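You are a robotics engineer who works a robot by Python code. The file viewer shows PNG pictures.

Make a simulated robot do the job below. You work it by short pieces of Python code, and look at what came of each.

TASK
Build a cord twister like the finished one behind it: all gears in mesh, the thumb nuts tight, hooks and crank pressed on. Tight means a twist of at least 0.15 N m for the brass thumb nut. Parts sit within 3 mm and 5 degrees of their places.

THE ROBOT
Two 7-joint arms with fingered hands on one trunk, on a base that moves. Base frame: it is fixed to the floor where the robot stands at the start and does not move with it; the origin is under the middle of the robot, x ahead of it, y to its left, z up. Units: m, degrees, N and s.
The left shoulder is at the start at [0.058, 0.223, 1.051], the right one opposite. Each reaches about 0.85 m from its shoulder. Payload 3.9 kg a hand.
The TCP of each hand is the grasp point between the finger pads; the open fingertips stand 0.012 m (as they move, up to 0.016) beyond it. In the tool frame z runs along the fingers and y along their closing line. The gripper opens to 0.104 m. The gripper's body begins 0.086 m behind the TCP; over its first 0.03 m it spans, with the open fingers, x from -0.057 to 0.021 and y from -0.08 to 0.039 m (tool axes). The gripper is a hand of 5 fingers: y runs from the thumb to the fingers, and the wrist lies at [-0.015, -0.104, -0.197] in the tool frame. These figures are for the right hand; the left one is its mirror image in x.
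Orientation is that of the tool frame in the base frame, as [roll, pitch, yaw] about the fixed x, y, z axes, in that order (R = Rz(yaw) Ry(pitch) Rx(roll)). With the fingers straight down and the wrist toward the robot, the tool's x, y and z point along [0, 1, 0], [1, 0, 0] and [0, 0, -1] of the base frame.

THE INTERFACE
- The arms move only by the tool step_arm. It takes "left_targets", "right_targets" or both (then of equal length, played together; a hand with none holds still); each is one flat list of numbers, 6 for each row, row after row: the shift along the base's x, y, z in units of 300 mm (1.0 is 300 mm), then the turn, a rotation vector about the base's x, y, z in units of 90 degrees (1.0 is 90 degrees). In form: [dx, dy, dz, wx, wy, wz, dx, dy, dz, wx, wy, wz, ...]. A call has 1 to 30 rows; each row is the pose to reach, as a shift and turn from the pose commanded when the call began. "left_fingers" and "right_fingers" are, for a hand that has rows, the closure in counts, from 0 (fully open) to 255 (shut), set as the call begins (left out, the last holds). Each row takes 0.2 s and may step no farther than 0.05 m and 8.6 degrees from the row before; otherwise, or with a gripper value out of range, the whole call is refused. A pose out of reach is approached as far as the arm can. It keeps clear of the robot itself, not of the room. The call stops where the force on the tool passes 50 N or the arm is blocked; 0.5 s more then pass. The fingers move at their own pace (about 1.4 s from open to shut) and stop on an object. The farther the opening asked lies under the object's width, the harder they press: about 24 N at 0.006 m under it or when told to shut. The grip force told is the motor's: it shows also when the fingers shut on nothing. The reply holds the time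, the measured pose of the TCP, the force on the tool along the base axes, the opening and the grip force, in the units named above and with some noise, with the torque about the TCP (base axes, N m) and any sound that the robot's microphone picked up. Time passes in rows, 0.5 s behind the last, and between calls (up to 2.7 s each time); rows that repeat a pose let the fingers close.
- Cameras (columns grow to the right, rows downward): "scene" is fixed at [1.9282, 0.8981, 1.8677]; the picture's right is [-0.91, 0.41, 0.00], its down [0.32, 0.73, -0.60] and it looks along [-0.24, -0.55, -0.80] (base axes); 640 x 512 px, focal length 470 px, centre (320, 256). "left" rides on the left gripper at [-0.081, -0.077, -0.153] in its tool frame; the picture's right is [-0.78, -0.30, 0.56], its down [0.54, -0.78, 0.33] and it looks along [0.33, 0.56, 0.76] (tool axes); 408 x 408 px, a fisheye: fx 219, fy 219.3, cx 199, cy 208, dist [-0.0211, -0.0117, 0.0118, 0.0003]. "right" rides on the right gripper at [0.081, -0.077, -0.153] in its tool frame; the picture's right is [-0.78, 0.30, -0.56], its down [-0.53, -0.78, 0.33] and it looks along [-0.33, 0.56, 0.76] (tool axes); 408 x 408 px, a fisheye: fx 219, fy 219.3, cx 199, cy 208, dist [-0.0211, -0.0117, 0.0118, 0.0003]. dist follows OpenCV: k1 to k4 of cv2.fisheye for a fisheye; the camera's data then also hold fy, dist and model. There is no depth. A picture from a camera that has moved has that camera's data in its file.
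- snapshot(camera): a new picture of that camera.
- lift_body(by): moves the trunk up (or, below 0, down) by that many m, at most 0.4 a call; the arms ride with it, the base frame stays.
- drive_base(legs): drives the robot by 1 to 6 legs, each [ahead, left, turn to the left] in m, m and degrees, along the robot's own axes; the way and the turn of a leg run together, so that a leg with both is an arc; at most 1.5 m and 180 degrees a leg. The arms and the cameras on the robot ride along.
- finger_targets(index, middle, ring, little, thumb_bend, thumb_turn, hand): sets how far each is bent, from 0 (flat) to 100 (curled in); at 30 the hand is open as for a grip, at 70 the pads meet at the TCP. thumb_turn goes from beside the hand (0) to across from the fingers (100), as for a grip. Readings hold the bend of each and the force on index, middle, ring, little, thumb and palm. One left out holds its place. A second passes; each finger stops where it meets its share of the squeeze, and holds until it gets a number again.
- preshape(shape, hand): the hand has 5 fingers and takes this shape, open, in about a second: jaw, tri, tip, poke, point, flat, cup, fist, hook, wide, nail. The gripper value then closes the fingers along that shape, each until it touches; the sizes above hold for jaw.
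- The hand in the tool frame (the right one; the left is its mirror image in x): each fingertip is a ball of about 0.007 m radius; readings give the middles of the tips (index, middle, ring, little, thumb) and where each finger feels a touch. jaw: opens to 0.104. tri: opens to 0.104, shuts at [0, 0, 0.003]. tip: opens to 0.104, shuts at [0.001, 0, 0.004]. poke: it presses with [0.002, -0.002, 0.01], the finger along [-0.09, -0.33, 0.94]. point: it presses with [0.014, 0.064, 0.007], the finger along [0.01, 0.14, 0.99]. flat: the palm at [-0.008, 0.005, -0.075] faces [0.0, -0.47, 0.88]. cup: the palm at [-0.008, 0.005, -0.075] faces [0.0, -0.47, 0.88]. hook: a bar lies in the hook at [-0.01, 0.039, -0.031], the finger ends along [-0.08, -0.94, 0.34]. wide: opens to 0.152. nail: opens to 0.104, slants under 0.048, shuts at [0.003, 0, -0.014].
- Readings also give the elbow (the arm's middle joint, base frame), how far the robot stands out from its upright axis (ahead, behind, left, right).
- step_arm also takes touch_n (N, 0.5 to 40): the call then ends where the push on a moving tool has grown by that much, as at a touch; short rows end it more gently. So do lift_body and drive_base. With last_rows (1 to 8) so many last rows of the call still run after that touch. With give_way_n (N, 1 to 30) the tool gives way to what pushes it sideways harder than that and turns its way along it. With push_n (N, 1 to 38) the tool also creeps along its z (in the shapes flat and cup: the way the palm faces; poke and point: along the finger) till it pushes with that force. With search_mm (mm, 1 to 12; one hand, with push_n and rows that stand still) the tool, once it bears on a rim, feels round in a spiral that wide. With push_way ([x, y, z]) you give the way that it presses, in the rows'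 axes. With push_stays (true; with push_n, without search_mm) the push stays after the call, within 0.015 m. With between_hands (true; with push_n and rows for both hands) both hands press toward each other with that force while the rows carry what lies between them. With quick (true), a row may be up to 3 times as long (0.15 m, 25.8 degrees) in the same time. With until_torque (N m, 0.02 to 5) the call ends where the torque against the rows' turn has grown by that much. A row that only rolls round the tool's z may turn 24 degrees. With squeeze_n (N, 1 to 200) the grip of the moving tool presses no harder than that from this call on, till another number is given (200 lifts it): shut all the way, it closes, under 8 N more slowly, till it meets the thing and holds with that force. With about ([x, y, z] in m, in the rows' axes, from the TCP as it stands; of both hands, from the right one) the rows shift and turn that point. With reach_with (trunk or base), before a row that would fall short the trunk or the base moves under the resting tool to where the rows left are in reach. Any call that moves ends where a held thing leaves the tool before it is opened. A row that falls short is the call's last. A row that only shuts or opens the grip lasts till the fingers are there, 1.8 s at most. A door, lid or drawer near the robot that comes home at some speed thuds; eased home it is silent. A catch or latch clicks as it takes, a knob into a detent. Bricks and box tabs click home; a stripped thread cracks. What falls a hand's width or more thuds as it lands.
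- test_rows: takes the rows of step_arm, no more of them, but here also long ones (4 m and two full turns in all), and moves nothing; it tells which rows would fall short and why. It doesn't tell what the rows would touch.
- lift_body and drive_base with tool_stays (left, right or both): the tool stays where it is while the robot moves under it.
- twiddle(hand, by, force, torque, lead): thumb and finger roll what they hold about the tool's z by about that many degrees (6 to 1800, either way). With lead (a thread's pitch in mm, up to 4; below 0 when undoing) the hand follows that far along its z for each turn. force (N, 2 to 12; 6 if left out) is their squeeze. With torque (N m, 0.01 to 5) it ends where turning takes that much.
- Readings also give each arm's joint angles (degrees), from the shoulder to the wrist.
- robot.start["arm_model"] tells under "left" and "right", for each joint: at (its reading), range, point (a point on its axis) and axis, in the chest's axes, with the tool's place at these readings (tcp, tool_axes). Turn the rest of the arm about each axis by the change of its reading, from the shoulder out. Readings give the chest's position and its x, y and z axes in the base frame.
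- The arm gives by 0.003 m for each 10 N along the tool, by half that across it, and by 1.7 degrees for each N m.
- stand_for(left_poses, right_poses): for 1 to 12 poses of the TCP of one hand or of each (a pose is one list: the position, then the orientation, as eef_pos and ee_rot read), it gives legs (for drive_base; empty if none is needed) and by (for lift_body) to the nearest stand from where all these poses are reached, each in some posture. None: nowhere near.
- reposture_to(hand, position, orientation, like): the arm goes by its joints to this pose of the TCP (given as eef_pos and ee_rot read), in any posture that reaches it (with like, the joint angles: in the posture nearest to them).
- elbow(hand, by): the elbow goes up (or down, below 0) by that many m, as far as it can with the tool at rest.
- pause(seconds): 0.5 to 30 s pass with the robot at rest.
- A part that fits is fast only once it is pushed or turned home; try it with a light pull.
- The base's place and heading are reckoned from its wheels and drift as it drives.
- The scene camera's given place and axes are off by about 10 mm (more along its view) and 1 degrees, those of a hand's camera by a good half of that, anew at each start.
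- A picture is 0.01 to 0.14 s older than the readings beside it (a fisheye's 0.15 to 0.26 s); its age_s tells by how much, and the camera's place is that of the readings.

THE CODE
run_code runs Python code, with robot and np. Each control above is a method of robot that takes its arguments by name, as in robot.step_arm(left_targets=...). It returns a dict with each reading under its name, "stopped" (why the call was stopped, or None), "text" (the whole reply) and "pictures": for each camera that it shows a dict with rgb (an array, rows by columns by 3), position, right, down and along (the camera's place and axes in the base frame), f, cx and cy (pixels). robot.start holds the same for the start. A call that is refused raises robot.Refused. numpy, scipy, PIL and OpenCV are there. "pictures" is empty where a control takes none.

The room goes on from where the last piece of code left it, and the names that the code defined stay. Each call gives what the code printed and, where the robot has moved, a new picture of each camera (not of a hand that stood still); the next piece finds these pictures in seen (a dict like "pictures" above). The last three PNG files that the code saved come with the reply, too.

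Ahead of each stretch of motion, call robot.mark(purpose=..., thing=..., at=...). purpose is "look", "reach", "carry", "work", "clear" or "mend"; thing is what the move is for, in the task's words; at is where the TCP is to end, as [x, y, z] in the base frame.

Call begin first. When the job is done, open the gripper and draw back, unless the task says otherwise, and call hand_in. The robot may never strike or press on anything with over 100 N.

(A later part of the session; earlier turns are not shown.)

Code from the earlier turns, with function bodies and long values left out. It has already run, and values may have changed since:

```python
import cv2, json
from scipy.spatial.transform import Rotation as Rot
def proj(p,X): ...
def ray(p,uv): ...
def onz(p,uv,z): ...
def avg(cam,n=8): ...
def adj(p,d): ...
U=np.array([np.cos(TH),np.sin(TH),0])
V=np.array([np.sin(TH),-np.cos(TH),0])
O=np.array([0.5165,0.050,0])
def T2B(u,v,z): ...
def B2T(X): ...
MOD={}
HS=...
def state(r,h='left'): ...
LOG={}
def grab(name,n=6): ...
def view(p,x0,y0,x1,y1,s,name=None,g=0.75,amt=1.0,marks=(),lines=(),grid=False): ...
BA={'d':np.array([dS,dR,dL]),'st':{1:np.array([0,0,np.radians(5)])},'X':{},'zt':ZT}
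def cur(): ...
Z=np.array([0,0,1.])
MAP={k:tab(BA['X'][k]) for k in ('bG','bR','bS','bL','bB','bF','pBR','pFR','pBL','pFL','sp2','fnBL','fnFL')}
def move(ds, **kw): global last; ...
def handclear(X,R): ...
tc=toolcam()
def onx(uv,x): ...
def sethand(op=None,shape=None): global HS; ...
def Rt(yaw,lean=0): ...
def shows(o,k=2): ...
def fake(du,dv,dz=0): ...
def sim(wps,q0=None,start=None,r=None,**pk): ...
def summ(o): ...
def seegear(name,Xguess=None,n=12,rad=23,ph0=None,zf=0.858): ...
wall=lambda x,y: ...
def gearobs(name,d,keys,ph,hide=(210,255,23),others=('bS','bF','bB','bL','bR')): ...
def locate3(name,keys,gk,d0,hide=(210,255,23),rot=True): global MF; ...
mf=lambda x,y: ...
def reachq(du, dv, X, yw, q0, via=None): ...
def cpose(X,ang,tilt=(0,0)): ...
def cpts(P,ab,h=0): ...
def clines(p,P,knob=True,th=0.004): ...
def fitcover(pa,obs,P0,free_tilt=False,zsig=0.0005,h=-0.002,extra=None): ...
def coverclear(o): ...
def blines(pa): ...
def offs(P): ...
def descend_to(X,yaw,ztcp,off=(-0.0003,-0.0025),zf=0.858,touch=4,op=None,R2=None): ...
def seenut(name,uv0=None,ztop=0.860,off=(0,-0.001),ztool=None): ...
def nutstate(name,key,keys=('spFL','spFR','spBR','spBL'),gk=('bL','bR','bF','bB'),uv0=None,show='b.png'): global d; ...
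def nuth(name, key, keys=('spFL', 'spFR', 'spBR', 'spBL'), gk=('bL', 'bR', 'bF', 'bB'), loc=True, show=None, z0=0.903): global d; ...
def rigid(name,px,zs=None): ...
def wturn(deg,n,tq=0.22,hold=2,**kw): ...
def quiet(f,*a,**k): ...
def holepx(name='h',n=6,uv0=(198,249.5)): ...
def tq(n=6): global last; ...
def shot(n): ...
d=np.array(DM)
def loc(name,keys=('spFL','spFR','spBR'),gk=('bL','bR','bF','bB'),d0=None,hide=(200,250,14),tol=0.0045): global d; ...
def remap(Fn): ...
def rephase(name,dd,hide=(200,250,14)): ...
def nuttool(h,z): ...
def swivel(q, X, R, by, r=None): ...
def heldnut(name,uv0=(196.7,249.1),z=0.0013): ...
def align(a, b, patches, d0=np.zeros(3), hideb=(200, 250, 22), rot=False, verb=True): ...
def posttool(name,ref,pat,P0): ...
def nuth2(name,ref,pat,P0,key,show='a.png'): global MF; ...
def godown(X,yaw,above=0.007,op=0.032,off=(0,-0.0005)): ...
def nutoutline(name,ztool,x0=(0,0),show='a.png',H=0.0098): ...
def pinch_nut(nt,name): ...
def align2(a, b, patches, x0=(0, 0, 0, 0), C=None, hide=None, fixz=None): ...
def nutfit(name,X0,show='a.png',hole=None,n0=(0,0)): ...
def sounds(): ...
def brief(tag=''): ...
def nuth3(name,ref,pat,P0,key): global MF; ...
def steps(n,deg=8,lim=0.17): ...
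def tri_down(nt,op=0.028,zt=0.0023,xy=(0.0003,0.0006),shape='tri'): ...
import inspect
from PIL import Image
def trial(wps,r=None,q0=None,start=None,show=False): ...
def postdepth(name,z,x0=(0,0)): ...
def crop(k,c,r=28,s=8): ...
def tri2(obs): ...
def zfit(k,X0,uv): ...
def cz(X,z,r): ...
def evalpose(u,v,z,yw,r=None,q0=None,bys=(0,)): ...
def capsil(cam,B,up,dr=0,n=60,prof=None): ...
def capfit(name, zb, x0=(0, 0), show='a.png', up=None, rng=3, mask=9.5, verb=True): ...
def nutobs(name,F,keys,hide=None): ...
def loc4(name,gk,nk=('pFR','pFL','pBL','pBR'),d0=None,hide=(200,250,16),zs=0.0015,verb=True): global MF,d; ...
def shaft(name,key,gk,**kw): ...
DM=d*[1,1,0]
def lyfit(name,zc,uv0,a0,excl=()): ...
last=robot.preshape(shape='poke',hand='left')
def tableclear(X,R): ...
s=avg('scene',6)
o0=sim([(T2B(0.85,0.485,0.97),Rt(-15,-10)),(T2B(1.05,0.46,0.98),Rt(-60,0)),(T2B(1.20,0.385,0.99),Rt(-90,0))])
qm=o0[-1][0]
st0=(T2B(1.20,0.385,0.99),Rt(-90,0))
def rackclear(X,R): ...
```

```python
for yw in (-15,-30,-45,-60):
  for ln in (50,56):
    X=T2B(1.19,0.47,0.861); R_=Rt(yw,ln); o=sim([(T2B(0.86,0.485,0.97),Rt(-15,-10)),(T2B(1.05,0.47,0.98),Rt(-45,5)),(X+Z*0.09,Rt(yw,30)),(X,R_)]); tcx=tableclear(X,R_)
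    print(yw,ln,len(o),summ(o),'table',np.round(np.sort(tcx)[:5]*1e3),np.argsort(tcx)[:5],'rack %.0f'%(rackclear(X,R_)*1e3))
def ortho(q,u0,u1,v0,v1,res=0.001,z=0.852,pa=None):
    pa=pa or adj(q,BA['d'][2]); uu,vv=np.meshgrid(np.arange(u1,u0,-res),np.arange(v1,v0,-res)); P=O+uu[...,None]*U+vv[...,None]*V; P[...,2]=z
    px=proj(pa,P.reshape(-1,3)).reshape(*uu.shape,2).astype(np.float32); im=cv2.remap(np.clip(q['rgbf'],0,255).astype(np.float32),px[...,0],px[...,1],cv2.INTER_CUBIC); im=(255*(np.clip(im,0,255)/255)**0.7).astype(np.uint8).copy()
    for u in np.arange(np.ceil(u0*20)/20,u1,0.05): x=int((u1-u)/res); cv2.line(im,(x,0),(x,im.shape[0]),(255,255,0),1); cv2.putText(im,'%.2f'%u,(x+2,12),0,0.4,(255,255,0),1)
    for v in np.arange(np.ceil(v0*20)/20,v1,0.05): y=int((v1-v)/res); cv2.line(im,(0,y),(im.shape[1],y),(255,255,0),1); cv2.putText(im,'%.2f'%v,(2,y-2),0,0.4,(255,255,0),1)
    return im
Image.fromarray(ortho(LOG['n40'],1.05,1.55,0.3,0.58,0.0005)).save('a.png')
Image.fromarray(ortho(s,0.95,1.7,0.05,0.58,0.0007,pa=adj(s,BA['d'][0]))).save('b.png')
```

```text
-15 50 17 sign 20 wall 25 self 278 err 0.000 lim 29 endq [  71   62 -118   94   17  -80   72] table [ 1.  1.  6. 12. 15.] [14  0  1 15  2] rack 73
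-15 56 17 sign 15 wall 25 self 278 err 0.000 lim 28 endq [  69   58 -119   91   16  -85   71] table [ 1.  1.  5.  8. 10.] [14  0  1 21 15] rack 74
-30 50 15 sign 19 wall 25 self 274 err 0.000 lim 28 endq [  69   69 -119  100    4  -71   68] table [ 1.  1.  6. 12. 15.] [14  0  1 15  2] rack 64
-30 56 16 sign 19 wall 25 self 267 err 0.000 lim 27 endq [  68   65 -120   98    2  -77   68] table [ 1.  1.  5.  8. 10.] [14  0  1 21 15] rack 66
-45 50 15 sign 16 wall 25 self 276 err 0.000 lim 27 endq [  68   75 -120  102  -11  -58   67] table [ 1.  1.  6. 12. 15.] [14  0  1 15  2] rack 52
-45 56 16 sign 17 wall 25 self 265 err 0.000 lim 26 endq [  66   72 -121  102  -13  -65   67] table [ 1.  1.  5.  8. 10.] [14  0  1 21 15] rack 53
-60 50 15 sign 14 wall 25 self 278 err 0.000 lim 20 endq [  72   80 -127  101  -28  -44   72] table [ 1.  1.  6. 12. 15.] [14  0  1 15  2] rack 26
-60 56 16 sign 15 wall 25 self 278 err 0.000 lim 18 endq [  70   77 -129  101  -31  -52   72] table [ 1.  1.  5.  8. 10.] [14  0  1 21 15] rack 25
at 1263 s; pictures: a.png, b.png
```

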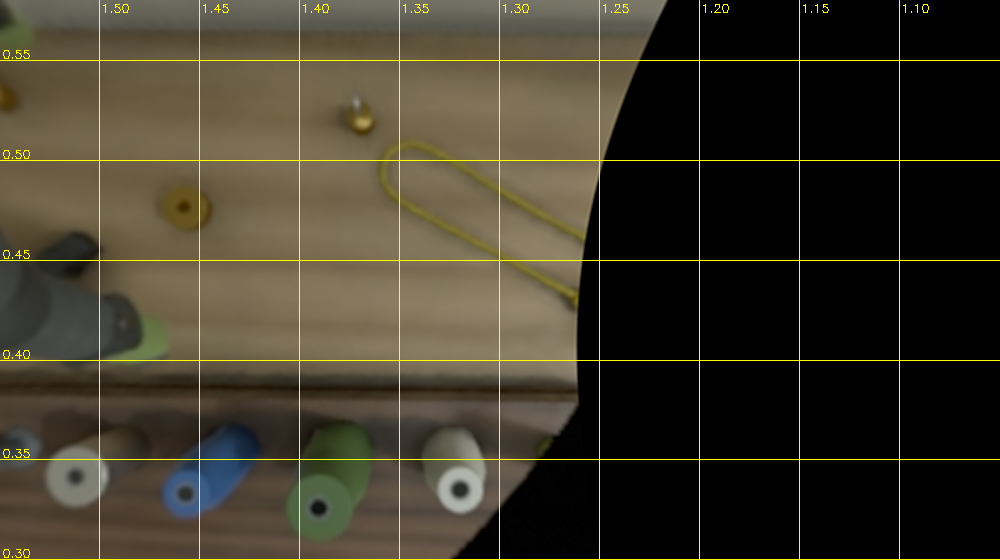

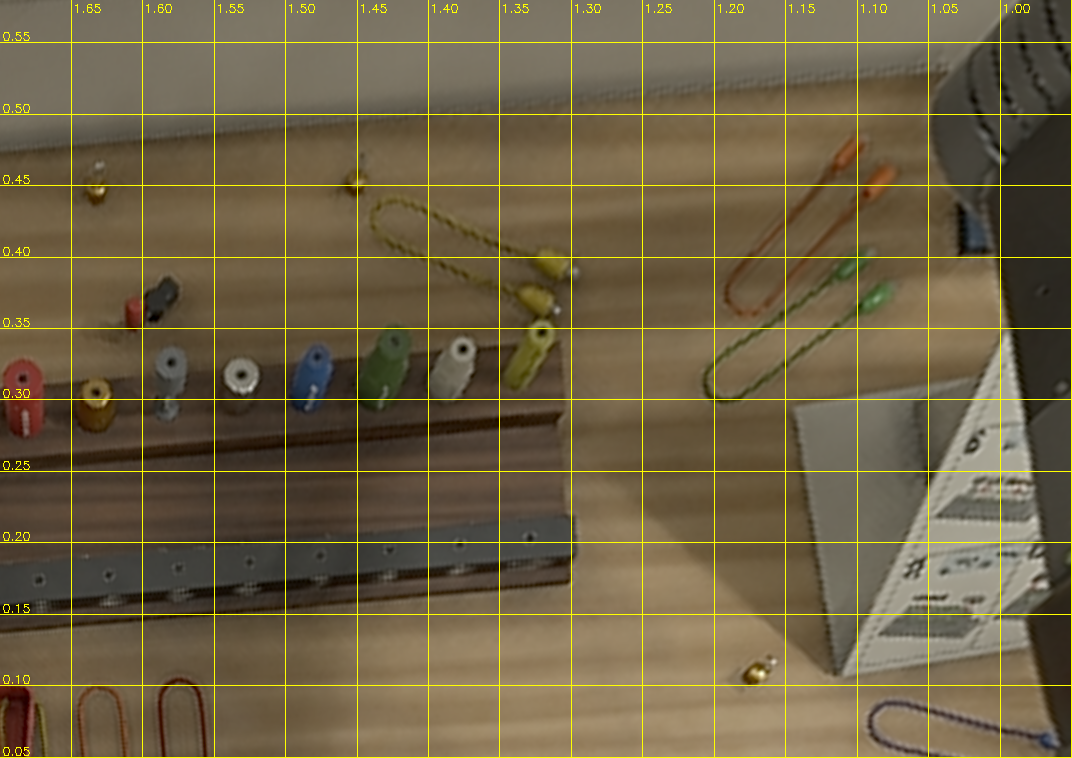

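```python
tg=T2B(0.843,0.483,0.930); R2=Rt(-10,-20); sethand(0.104,'tip'); print(np.round(np.array(handclear(tg,R2))*1e3)); sethand(0.026,'tip')
print(summ(sim([(tg,R2),(T2B(0.837,0.487,0.902),R2)])))
robot.mark(purpose='mend',thing='hook',at=[float(x) for x in T2B(0.837,0.487,0.902)])
t,R=cur(); dl=tg-t; w=Rot.from_matrix(R2@R.T).as_rotvec()*180/np.pi
quiet(move,[np.r_[dl*[1,1,0]*a+Z*dl[2]*b+U*e,w*c] for a,b,c,e in ((0,0.2,0,0.0015),(0.1,0.6,0.15,0.002),(0.5,0.9,0.5,0.001),(0.9,1,0.85,0),(1,1,1,0))]); brief('up')
last=robot.preshape(shape='tip',hand='left'); sethand(0.104,'tip'); brief('tip'); state(last)
grab('k25',10); view(LOG['k25'],175,205,265,295,10,'b.png',g=0.65,amt=1.4,grid=True)
```

```text
[44. -3.]
sign 17 wall 21 self 276 err 0.000 lim 46 endq [ 72  45 -98  78  43 -39  92]
up t 1264.8 None tcp [0.8433 0.4849 0.9302] yaw -9.7 M [0.01, 0.02, 0.02] Ftool [ 0.1  0.3 -0. ]  ff [0.0, 0.0, 0.0] idx [-1.6  0.3  3.5] mid [  8.7  -3.2 -46.5] th [ -5.9  -2.9 -41.3] 
tip t 1265.7 None tcp [0.8434 0.4849 0.9301] yaw -9.7 M [-0.01, 0.02, 0.01] Ftool [-0.6 -0.4 -0.1]  ff [0.1, 0.0, 0.1] idx [ 0.2 53.6  4.3] mid [  8.7  -3.2 -46.5] th [  0.3 -57.2   1.8] 
t 1265.7 stopped None | tcp [0.8434 0.4849 0.9301] yaw -9.7 tilt 20.20 elbow [1.206 0.289 1.213] q [75.1, 48.8, -97.4, 83.6, 44.0, -42.1, 91.7] clear sign 29 wall -5 chest z 1.2761
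   F(u,v,z) [-0.5 -0.5  0.3] M [-0.01, 0.02, 0.01] open 0.095 grip 0.0 ff [0.1, 0.0, 0.0, 0.0, 0.1, 0.1] bend [33.0, 93.0, 95.0, 96.0, 34.0, 97.0]
at 1266 s; pictures: scene, left, b.png
```

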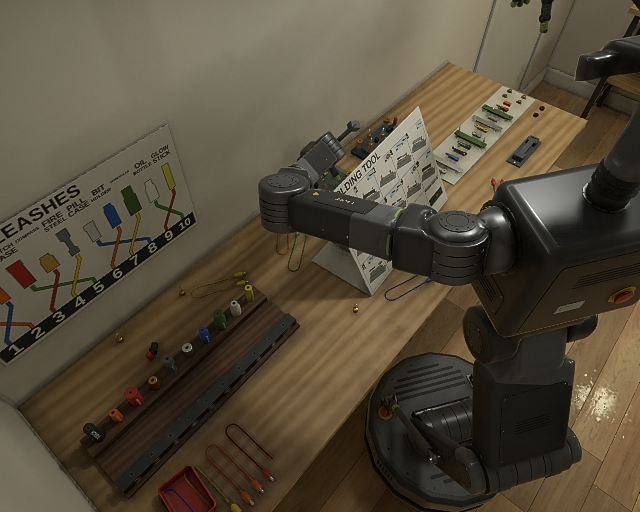

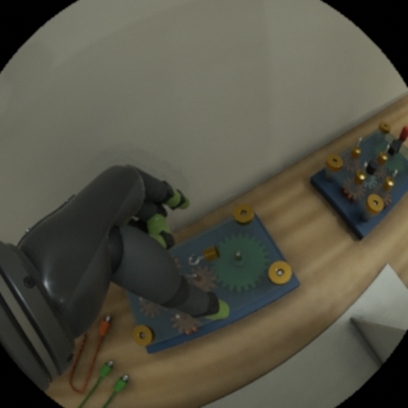

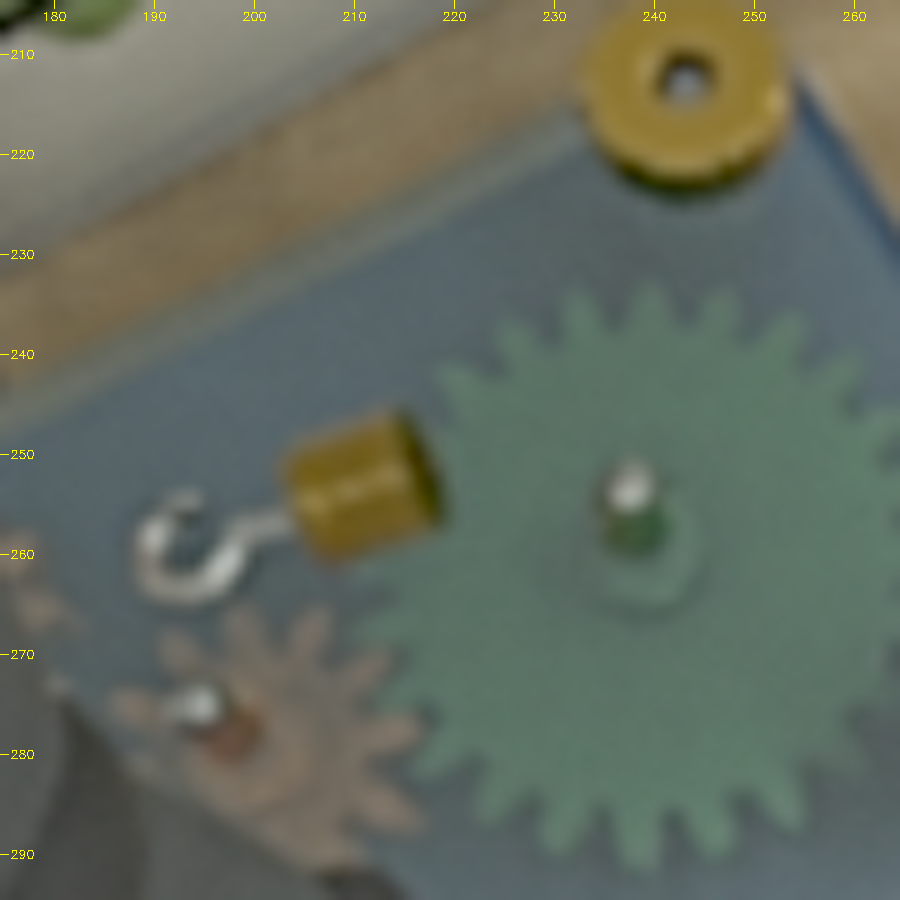

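```python
PROF=[(0.0002,0.006),(0.0118,0.006)]
t,R=quiet(loc4,'k25',('bR',),hide=(205,255,12),d0=DM); print(np.round([d@U*1e3,d@V*1e3,d[2]*1e3],1),B2T(t),B2T(LOG['k25']['tcp']))
q=LOG['k25']; pa=adj(q,BA['d'][2]); zc=0.8907+d[2]
Bo=onz(pa,np.array([216.0,251.3]),zc+0.008); Bt_=onz(pa,np.array([205.2,255.7]),zc+0.006); Rg=onz(pa,np.array([193.6,259.2]),zc+0.003)
print(B2T(Bo),B2T(Bt_),B2T(Rg),np.linalg.norm(Bt_-Bo),np.linalg.norm(Rg-Bo)); ax=(Rg-Bo); aa=np.degrees(np.arctan2(ax@V,ax@U)); a2=np.degrees(np.arctan2((Bt_-Bo)@V,(Bt_-Bo)@U)); print(aa,a2)
ax/=np.linalg.norm(ax)
view(q,180,235,230,285,18,'a.png',g=0.65,amt=1.4,grid=True,marks=list(capsil(pa,Bo,ax)[::2]))
print({k:np.round(B2T(MF([*MAP[k][:2],0.9015])),4) for k in ('bR','bG')})
```

```text
[-8.1  6.4  0.9] [0.842  0.4841 0.9289] [0.8434 0.4849 0.9301]
[0.8281 0.4844 0.8996] [0.8394 0.487  0.8976] [0.8514 0.4913 0.8946] 0.011736365783635296 0.0247937933618415
16.500935818807964 13.057335817868589
{'bR': array([0.858 , 0.4748, 0.9024]), 'bG': array([0.8126, 0.4716, 0.9024])}
at 1266 s; pictures: a.png
```

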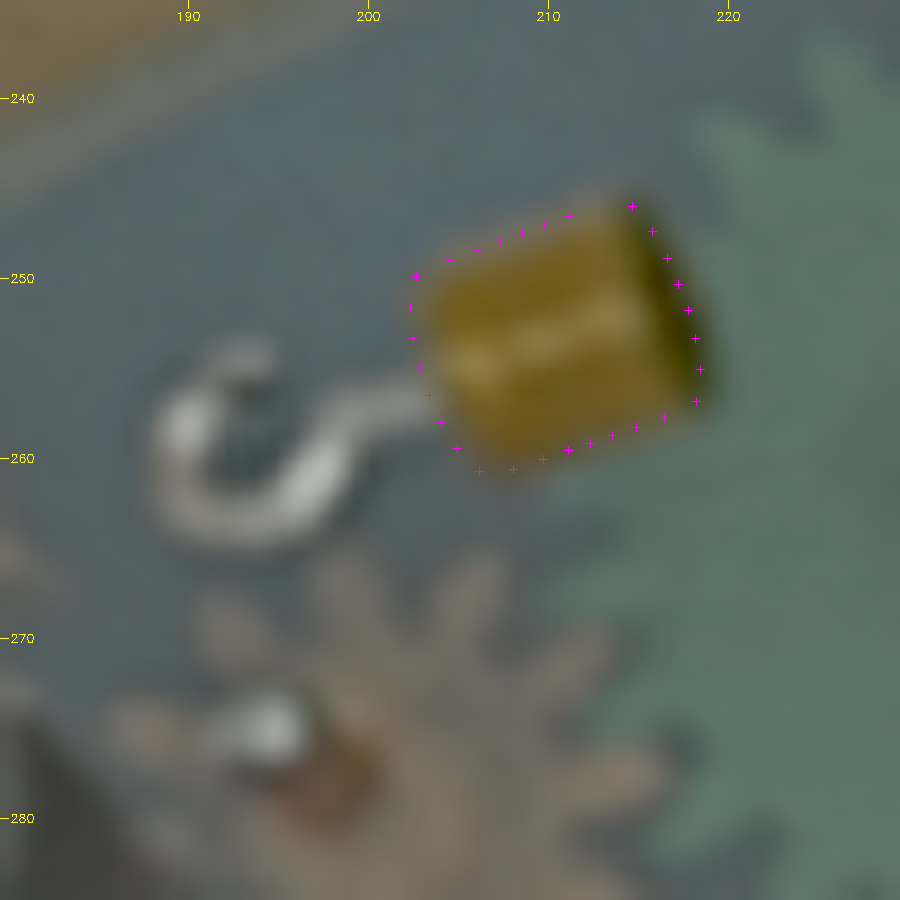

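```python
Bo=onz(pa,np.array([216.2,251.4]),zc+0.006); Bt_=onz(pa,np.array([205.4,255.8]),zc+0.006); Rg=onz(pa,np.array([193.6,259.2]),zc+0.006); ax=(Rg-Bo); aa=np.degrees(np.arctan2(ax@V,ax@U)); print(B2T(Bo),aa,np.linalg.norm(ax),np.degrees(np.arctan2((Bt_-Bo)@V,(Bt_-Bo)@U))); ax/=np.linalg.norm(ax)
YW=-11.0; R2=Rt(YW,-20); Pb=Bo+ax*0.0075; Pb[2]=zc+0.0092; tg=Pb-R2@np.array([-0.0003,-0.0007,0.0035])+Z*0.007
t,R=cur(); dl=tg-t; w=Rot.from_matrix(R2@R.T).as_rotvec()*180/np.pi; print(np.round(dl*1e3,1))
quiet(move,[np.r_[dl*[1,1,0]*a+Z*dl[2]*b,w*a] for a,b in ((0.2,0),(0.6,0.03),(1,0.12),(1,0.3),(1,0.6),(1,0.88),(1,1),(1,1),(1,1))],op=0.026); sethand(0.026,'tip'); brief('above')
grab('k26',10); view(LOG['k26'],170,215,240,285,13,'a.png',g=0.65,amt=1.4,grid=True)
```

```text
[0.828  0.485  0.8976] 12.190189190205743 0.023641854149639922 9.061875416370574
[ -3.8  -5.1 -18. ]
above t 1267.8 None tcp [0.838  0.4882 0.912 ] yaw -11.3 M [0.0, 0.01, 0.01] Ftool [-0.2  0.8 -0.5] [ 0.1 -0.  -0.1] ff [0.0, 0.1, 0.0] idx [-1.5 19.7  4.2] mid [  9.7  -3.9 -46.5] th [  0.3 -20.4   3.9]
at 1268 s; pictures: scene, left, a.png
```

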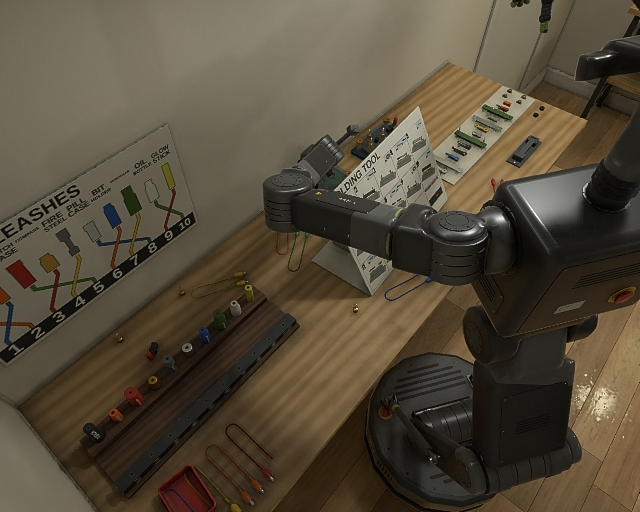

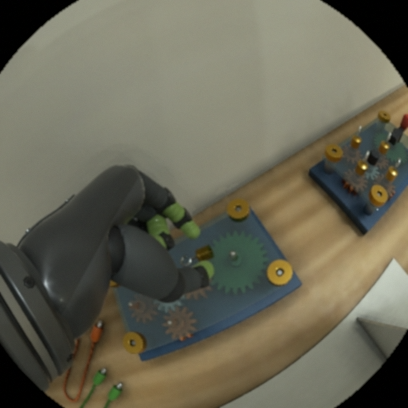

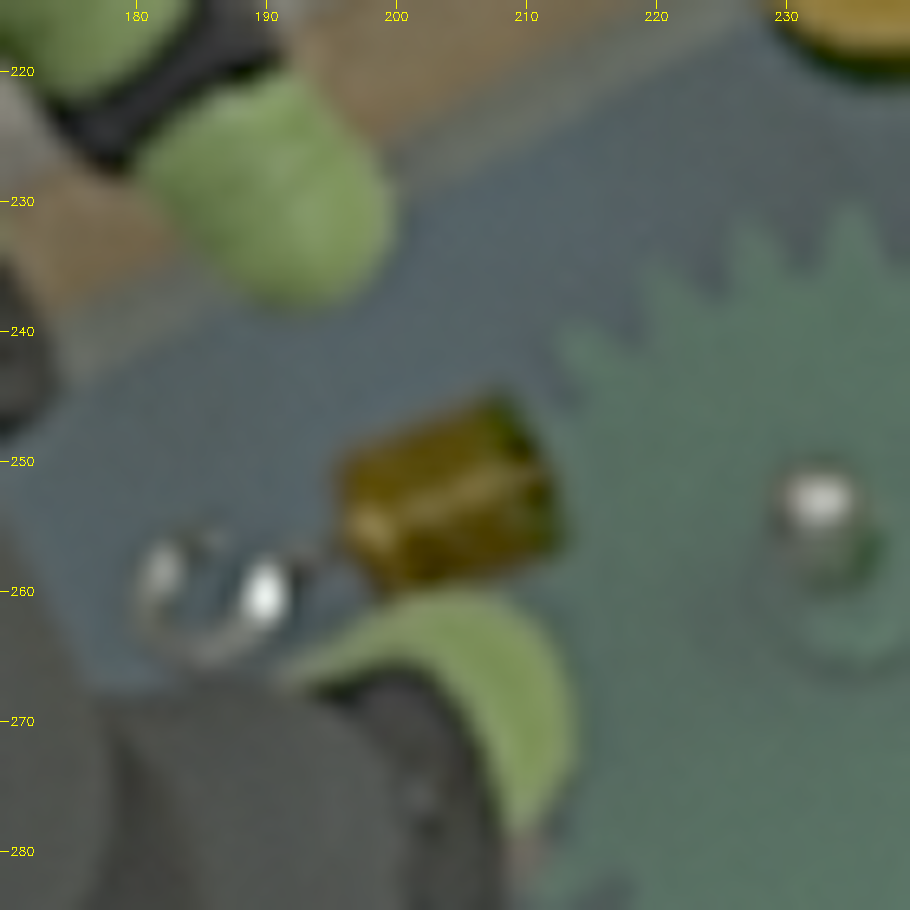

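```python
q=LOG['k26']; Rq=q['R']; upw=Rq.T@Z
def ontool(px,below,upw):
    r_=ray(tc,np.array(px,float)); p_=np.array(tc['position']); return p_+r_*((-below-p_@upw)/(r_@upw))
hb=q['tcp'][2]-0.0004-0.8967
a_=ontool((210.0,250.6),hb,upw); b_=ontool((197.4,255.3),hb,upw); c_=ontool((185.7,260.0),hb,upw); print(np.round(a_*1e3,1),np.round(b_*1e3,1),np.round(c_*1e3,1))
Pp=a_+(c_-a_)/np.linalg.norm(c_-a_)*0.0075; off=Rq@(Pp-np.array([-0.0005,-0.0005,0.0036])); print('ball->pinch (u,v,z)',np.round([off@U*1e3,off@V*1e3,off[2]*1e3],1))
lat=off*[1,1,0]; dz=-off[2]-0.0042
quiet(move,[lat*0.7-Z*dz*0.45,lat-Z*dz*0.85,lat-Z*dz,lat-Z*dz,lat-Z*dz],push_n=1.2,push_way=[0,0,-1]); brief('down')
grab('k27',10); view(LOG['k27'],170,215,240,285,13,'a.png',g=0.65,amt=1.4,grid=True)
```

```text
[-3.9 -0.5 17.2] [ 7.7 -0.2 13.1] [18.6 -0.4  9.1]
ball->pinch (u,v,z) [ -0.3  -0.  -11.7]
down t 1269.1 None tcp [0.8377 0.4875 0.9033] yaw -11.4 M [0.05, -0.04, -0.03] Ftool [-0.3  0.3 -1.3] [ 0.1 -0.3 -0.5] ff [0.0, 0.0, 0.1] idx [-1.1 20.4  4.7] mid [  9.7  -3.9 -46.5] th [  0.3 -20.4   3.9]
at 1269 s; pictures: scene, left, a.png
```

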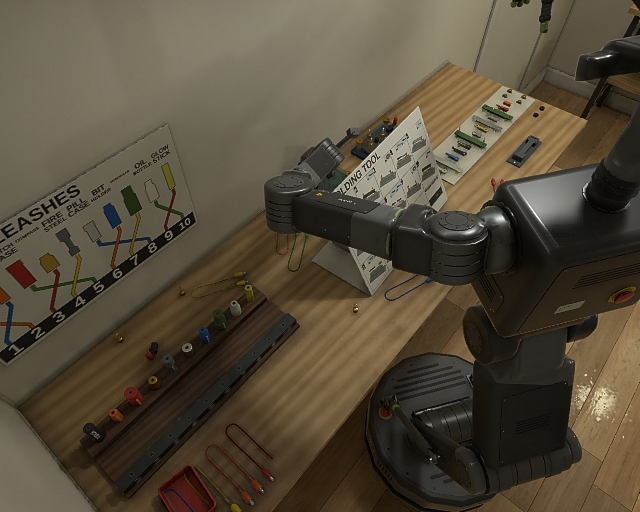

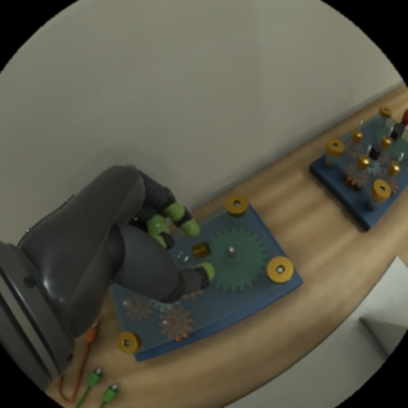

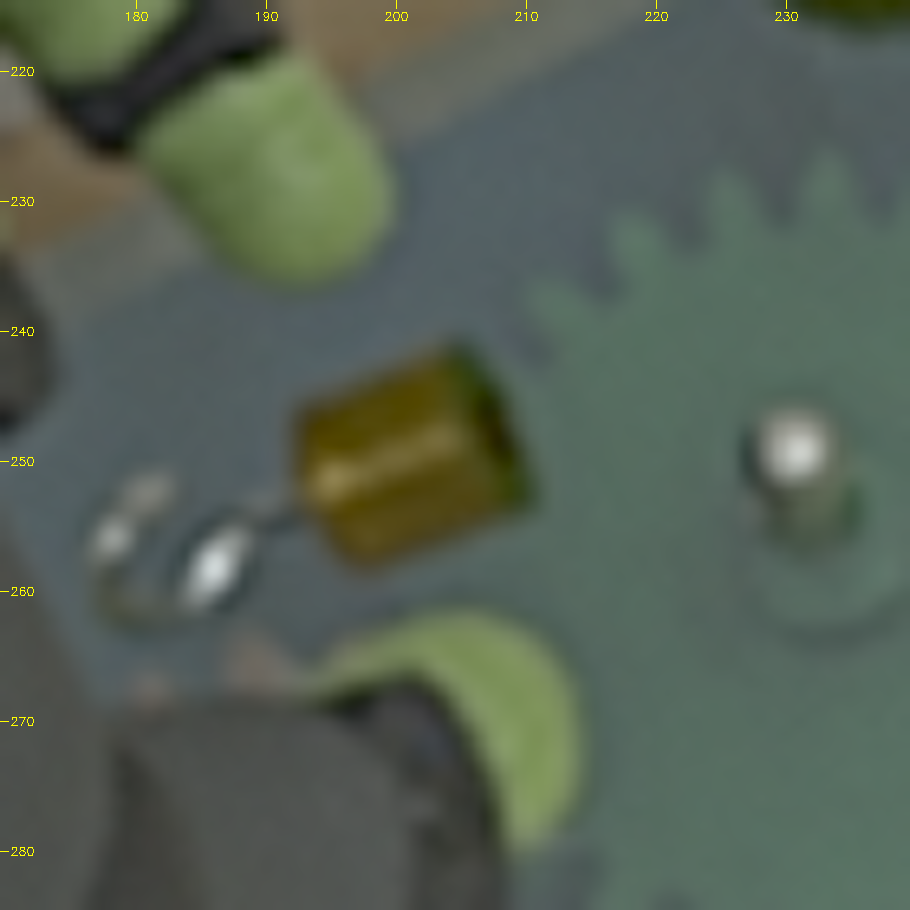

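```python
import inspect
print(cur())
```

```text
(array([ 1.419 , -0.0734,  0.9032]), array([[ 0.9292,  0.1535, -0.3363],
       [ 0.1452, -0.9881, -0.0497],
       [-0.3399, -0.0027, -0.9404]]))
at 1269 s; pictures: none, as the robot has not moved
```

```python
q=grab('k28'); view(q,150,195,260,305,8,'a.png',g=0.7,amt=1.0,grid=True,marks=[proj(tc,q['tips'][0]),proj(tc,q['tips'][4])])
Image.fromarray(q['rgb'] if 'rgb' in q else q['rgbf'].astype(np.uint8)).resize((816,816)).save('b.png')
print(np.round(q['tips']*1e3,1)); print(last['text'])
```

```text
[[ -1.1  20.4   4.7]
 [  9.7  -3.9 -46.5]
 [ 24.9  -7.1 -54.8]
 [ 37.3  -7.8 -62.6]
 [  0.3 -20.4   3.9]]
t: 1269.1
left_eef_pos: [1.418, -0.0734, 0.9033]
left_ee_rot: [-180.0, 19.8, 8.8]
left_wrist_force: [0.2, -0.3, 1.3]
left_mean force: [0.19, 0.29, 0.49]
left_moment: [0.05, -0.04, -0.03]
left_opening: 0.0288
left_grasp_force: 0.0
left_shape: tip
left_bend: [59.0, 93.0, 95.0, 96.0, 59.0, 100.0]
left_finger forces: [0.0, 0.0, 0.1, 0.1, 0.1, 0.1]
left_fingertips: [[-0.0011, 0.0204, 0.0047], [0.0097, -0.0039, -0.0465], [0.0249, -0.0071, -0.0548], [0.0373, -0.0078, -0.0626], [0.0003, -0.0204, 0.0039]]
left_joint angles: [72.4, 46.1, -97.4, 78.4, 44.3, -38.4, 89.2]
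left_elbow: [1.6833, 0.2395, 1.2003]
right_eef_pos: [1.0207, 0.135, 1.3603]
right_ee_rot: [179.9, 0.0, -15.4]
right_wrist_force: [-0.3, 0.2, -0.7]
right_mean force: [0.2, 0.44, -0.11]
right_moment: [0.02, -0.03, -0.02]
right_opening: 0.1037
right_grasp_force: 0.1
right_shape: jaw
right_bend: [30.0, 30.0, 30.0, 30.0, 30.0, 97.0]
right_finger forces: [0.0, 0.0, 0.0, 0.1, 0.0, 0.0]
right_fingertips: [[0.0062, 0.0579, 0.0036], [-0.011, 0.0589, 0.0039], [-0.0274, 0.0589, -0.0001], [-0.0429, 0.057, -0.0189], [0.0002, -0.0589, 0.0013]]
right_joint angles: [109.6, 33.4, -65.7, 85.8, -106.0, 102.8, -132.6]
right_elbow: [0.8708, 0.4254, 1.3794]
left joints allow a turn about the tool's z of: [30.0, -90.0]
trunk travel left (down, up): [-0.391, 0.0]
robot x, y, heading: [1.3181, 0.5891, -105.3]
stands out: [0.654, 0.3, 0.515, 0.466]
chest position: [1.3258, 0.6132, 1.2761]
chest axes: [[-0.2658, -0.964, -0.002], [0.964, -0.2658, -0.0004], [-0.0001, -0.002, 1.0]]
at 1269 s; pictures: a.png, b.png
```

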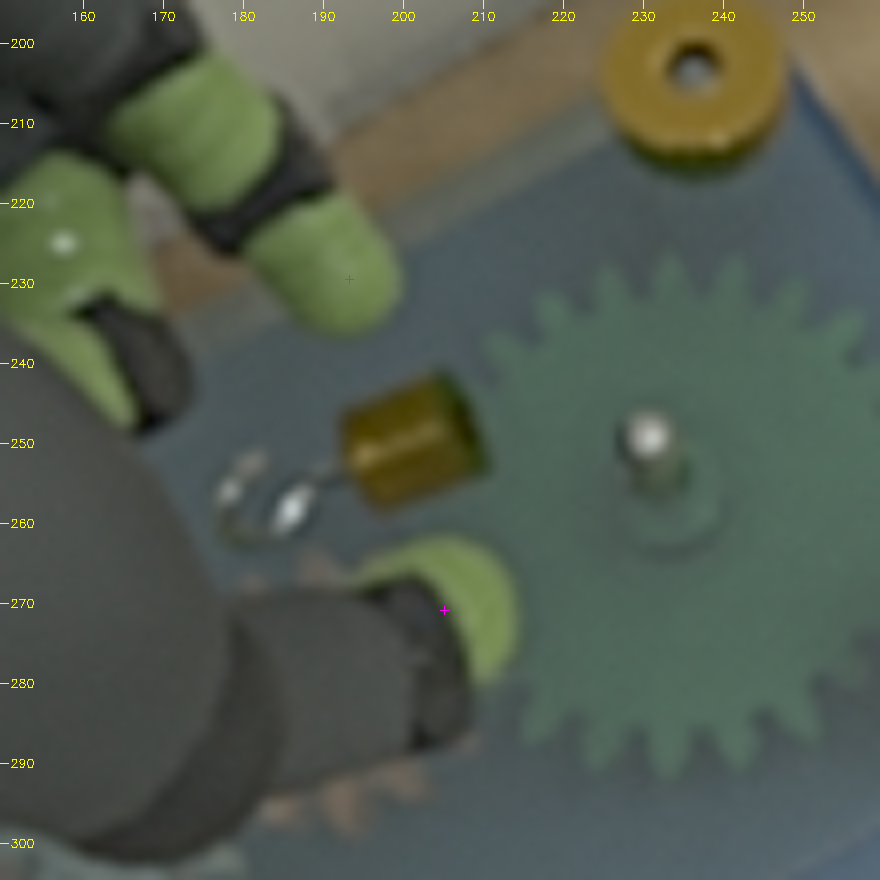

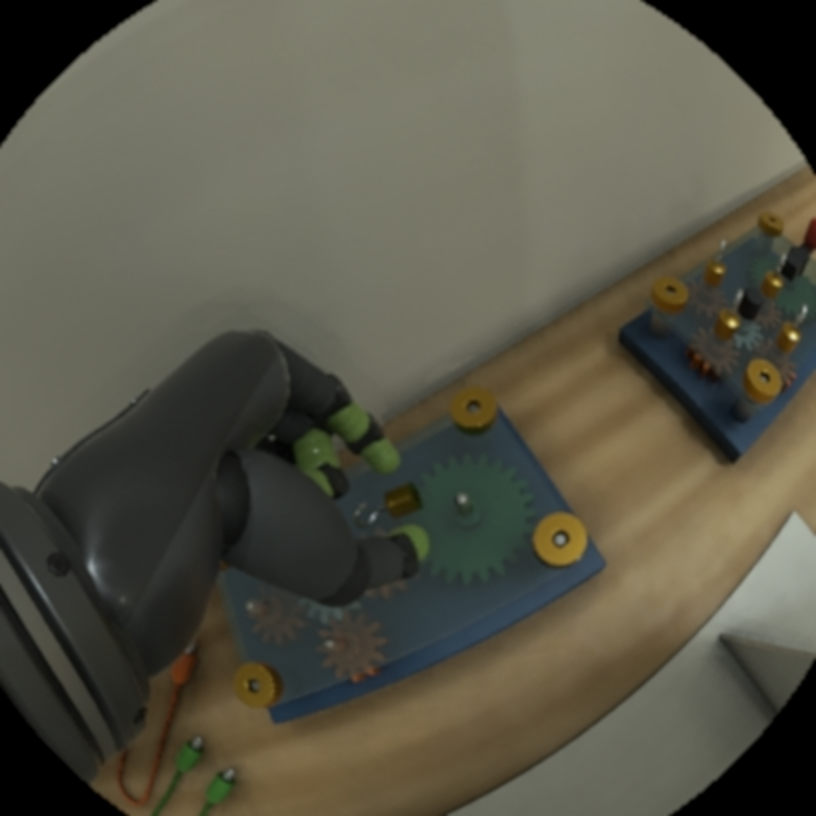

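```python
robot.mark(purpose='mend',thing='hook',at=[float(x) for x in cur()[0]])
move([[0,0,0.0002]]*3,left_fingers=255,squeeze_n=4); brief()
q=grab('k29'); view(q,160,205,250,295,10,'a.png',g=0.7,amt=1.0,grid=True,marks=[proj(tc,q['tips'][0]),proj(tc,q['tips'][4])])
print(np.round(q['tips'][[0,4]]*1e3,1))
```

```text
t 1271.0 stopped None | tcp [0.8365 0.4883 0.9032] yaw -11.4 tilt 19.70 elbow [1.193 0.288 1.198] q [72.5, 46.0, -97.4, 78.3, 44.5, -38.5, 89.0] clear sign 18 wall 20 chest z 1.2761
   F(u,v,z) [-0.9 -0.1  2.5] M [0.03, 0.03, 0.01] open 0.0 grip 3.9 ff [4.1, 0.0, 0.0, 0.1, 4.3, 0.0] bend [69.0, 96.0, 98.0, 98.0, 68.0, 100.0]
    ["left joints allow a turn about the tool's z of: [30.0, -90.0]", 'left_mean force: [-0.38, -0.15, 2.42]', 'left_touch: [[-0.0009, 0.003, 0.0047], -, -, -, [0.0001, -0.0084, 0.0039]]']
   cam tcp [0.8368 0.4877 0.9026] dz read -0.1
 t 1271.0 None tcp [0.8365 0.4883 0.9032] yaw -11.4 M [0.03, 0.03, 0.01] Ftool [-1.7  0.1 -2. ] [-1.2  0.1 -2.1] ff [4.1, 0.0, 4.3] idx [-1.9  4.6  4.4] mid [  8.7  -3.4 -51.5] th [ 0.  -9.6  2.3]  [[-0.0009, 0.003, 0.0047], -, -, -, [0.0001, -0.0084, 0.0039]]
[[-1.9  4.6  4.4]
 [ 0.  -9.6  2.3]]
at 1271 s; pictures: scene, left, a.png
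```

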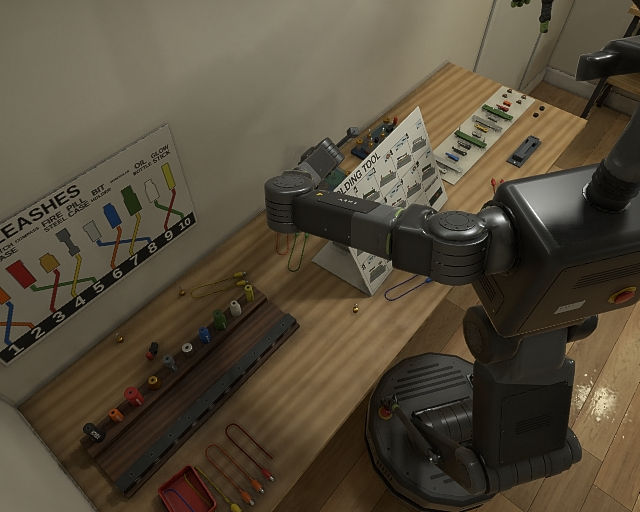

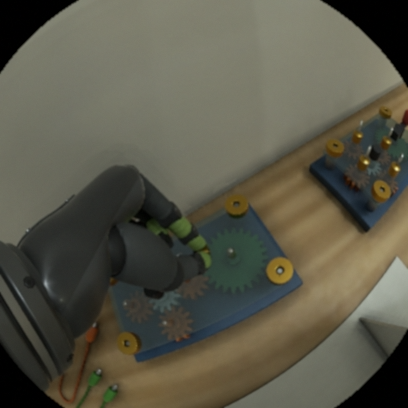

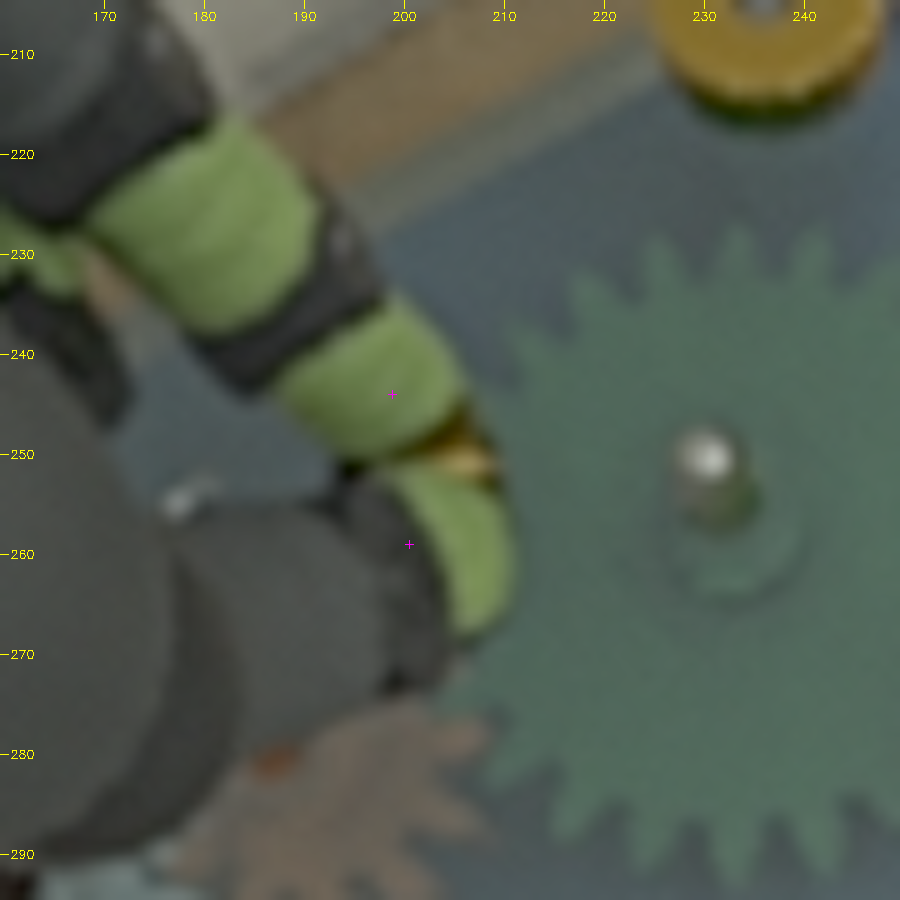

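```python
move([[0,0,0.001],[0,0,0.002],[0,0,0.002],[0,0,0.002]]); brief()
q=grab('k30'); view(q,160,205,250,295,10,'a.png',g=0.7,amt=1.0,grid=True,marks=[proj(tc,q['tips'][0]),proj(tc,q['tips'][4])])
print(np.round(q['tips'][[0,4]]*1e3,1))
```

```text
t 1271.9 stopped None | tcp [0.8378 0.489  0.9047] yaw -11.3 tilt 19.70 elbow [1.196 0.289 1.2  ] q [72.6, 46.1, -97.4, 78.5, 44.6, -38.6, 88.9] clear sign 20 wall 19 chest z 1.2761
   F(u,v,z) [-0.   0.3  0.6] M [-0.02, 0.0, -0.02] open 0.0 grip 3.9 ff [4.5, 0.1, 0.0, 0.0, 4.6, 0.0] bend [69.0, 98.0, 100.0, 100.0, 69.0, 100.0]
    ["left joints allow a turn about the tool's z of: [30.0, -90.0]", 'left_mean force: [0.07, 0.47, 1.29]', 'left_touch: [[-0.001, 0.003, 0.0039], -, -, -, [0.0016, -0.0079, 0.0041]]']
   cam tcp [0.8376 0.4884 0.9044] dz read 1.5
 t 1271.9 None tcp [0.8378 0.489  0.9047] yaw -11.3 M [-0.02, 0.0, -0.02] Ftool [-0.2  0.3 -0.6] [-0.3 -0.5 -1.3] ff [4.5, 0.1, 4.6] idx [-1.9  4.6  4.4] mid [  9.5  -2.9 -55.3] th [ 0.  -9.6  2.3]  [[-0.001, 0.003, 0.0039], -, -, -, [0.0016, -0.0079, 0.0041]]
[[-1.9  4.6  4.4]
 [ 0.  -9.6  2.3]]
at 1272 s; pictures: scene, a.png
```

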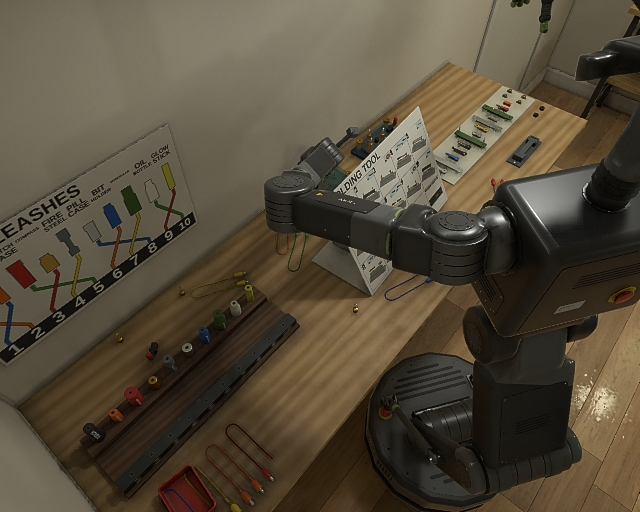

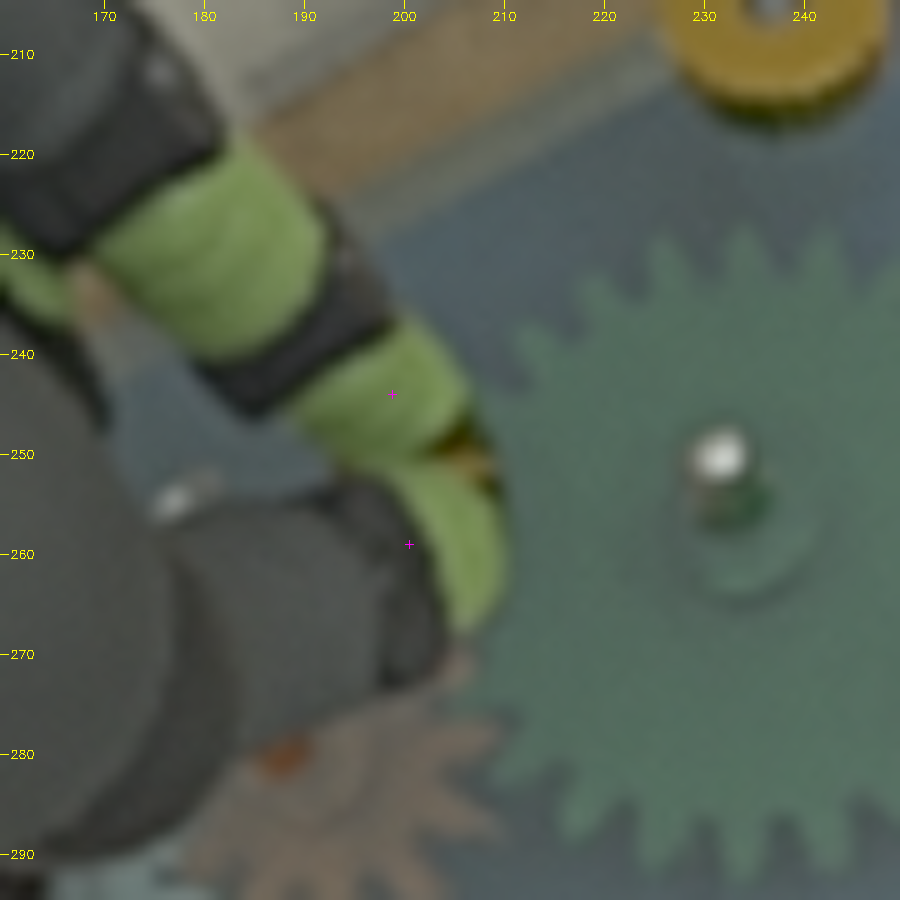

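```python
robot.mark(purpose='mend',thing='hook',at=[float(x) for x in cur()[0]+Z*0.015])
move([[0,0,0.003],[0,0,0.008],[0,0,0.013],[0,0,0.015],[0,0,0.015]]); brief()
q=grab('k31'); view(q,160,205,250,295,10,'a.png',g=0.7,amt=1.0,grid=True,marks=[proj(tc,q['tips'][0]),proj(tc,q['tips'][4])])
print(np.round(q['tips'][[0,4]]*1e3,1))
```

```text
t 1273.1 stopped None | tcp [0.8371 0.4884 0.9185] yaw -11.4 tilt 19.70 elbow [1.198 0.29  1.206] q [73.9, 47.1, -96.8, 80.3, 45.7, -40.2, 88.1] clear sign 26 wall 20 chest z 1.2761
   F(u,v,z) [-0.2  0.5 -0.3] M [-0.02, 0.03, -0.01] open 0.0 grip 4.4 ff [4.3, 0.0, 0.0, 0.1, 3.9, 0.0] bend [69.0, 98.0, 100.0, 100.0, 68.0, 100.0]
    ["left joints allow a turn about the tool's z of: [30.0, -100.0]", 'left_touch: [[-0.0011, 0.0022, 0.0037], -, -, -, [0.0, -0.0078, 0.0048]]']
   cam tcp [0.8366 0.4882 0.9182] dz read 13.8
 t 1273.1 None tcp [0.8371 0.4884 0.9185] yaw -11.4 M [-0.02, 0.03, -0.01] Ftool [0.  0.5 0.3]  ff [4.3, 0.0, 3.9] idx [-2.2  3.1  3.5] mid [  9.5  -2.9 -55.3] th [-1.5 -9.7  2.8]  [[-0.0011, 0.0022, 0.0037], -, -, -, [0.0, -0.0078, 0.0048]]
[[-2.2  3.1  3.5]
 [-1.5 -9.7  2.8]]
at 1273 s; pictures: scene, left, a.png
```

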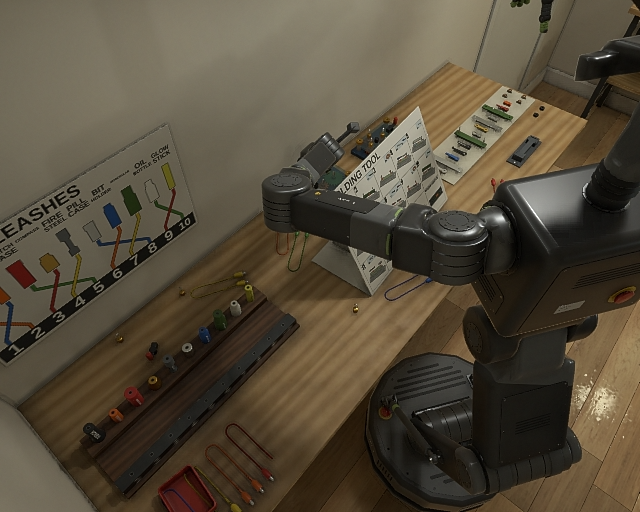

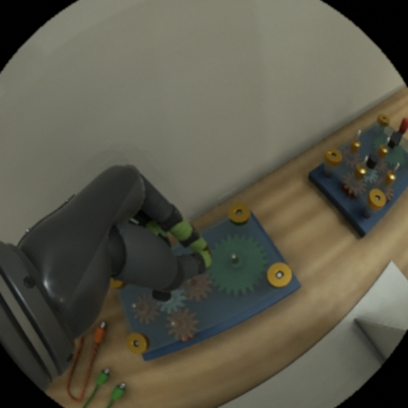

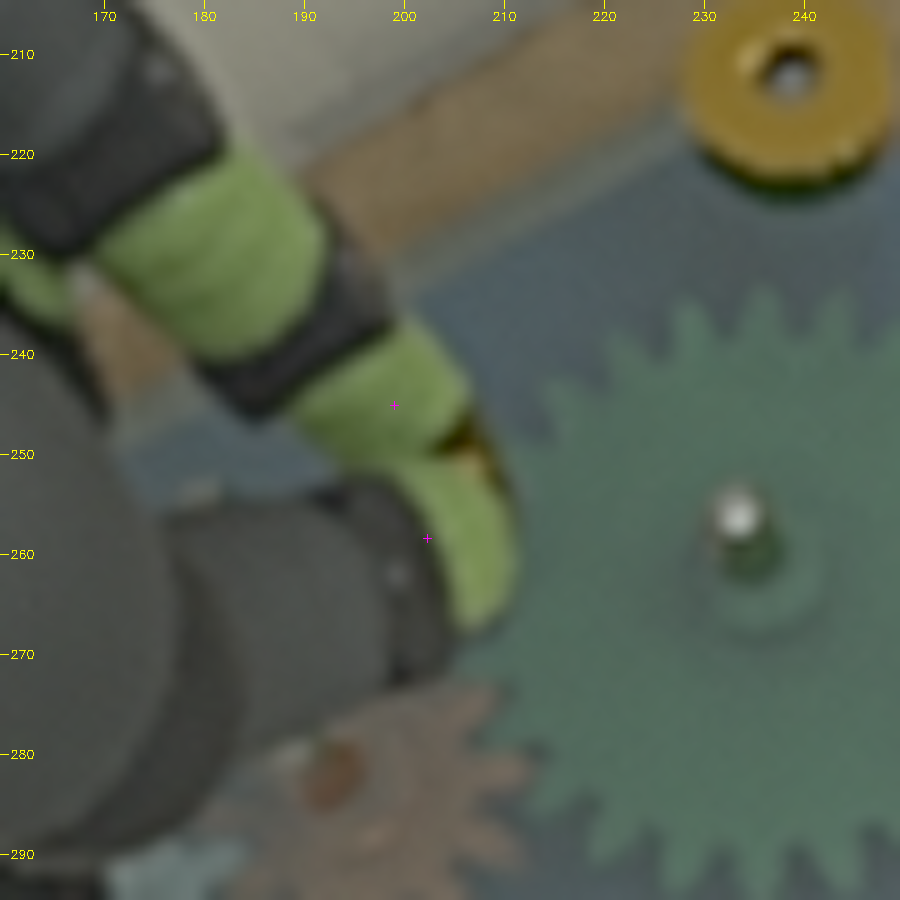

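```python
q=grab('k32',12)
ims=[view(LOG[k],165,235,220,275,14,None,g=0.6,amt=1.3,grid=True) for k in ('k28','k29','k30','k32')]
Image.fromarray(np.vstack([np.hstack(ims[:2]),np.hstack(ims[2:])])).save('a.png')
print(last['left_touch'])
for X in [(0,-2.8,4),(6,-2.8,2),(-6,-2.8,6),(12,-2.8,0),(17,-2.8,-2),(22,-2.8,-4),(17,-2.8,8)]:
    print(X,proj(tc,np.array(X)*1e-3).round(1))
```

```text
[[-0.0011, 0.0022, 0.0037], None, None, None, [0.0, -0.0078, 0.0048]]
(0, -2.8, 4) [199.2 252.2]
(6, -2.8, 2) [192.5 254.9]
(-6, -2.8, 6) [206.  249.5]
(12, -2.8, 0) [185.8 257.6]
(17, -2.8, -2) [180.1 259.7]
(22, -2.8, -4) [174.5 261.7]
(17, -2.8, 8) [187.  261.4]
at 1273 s; pictures: a.png
```

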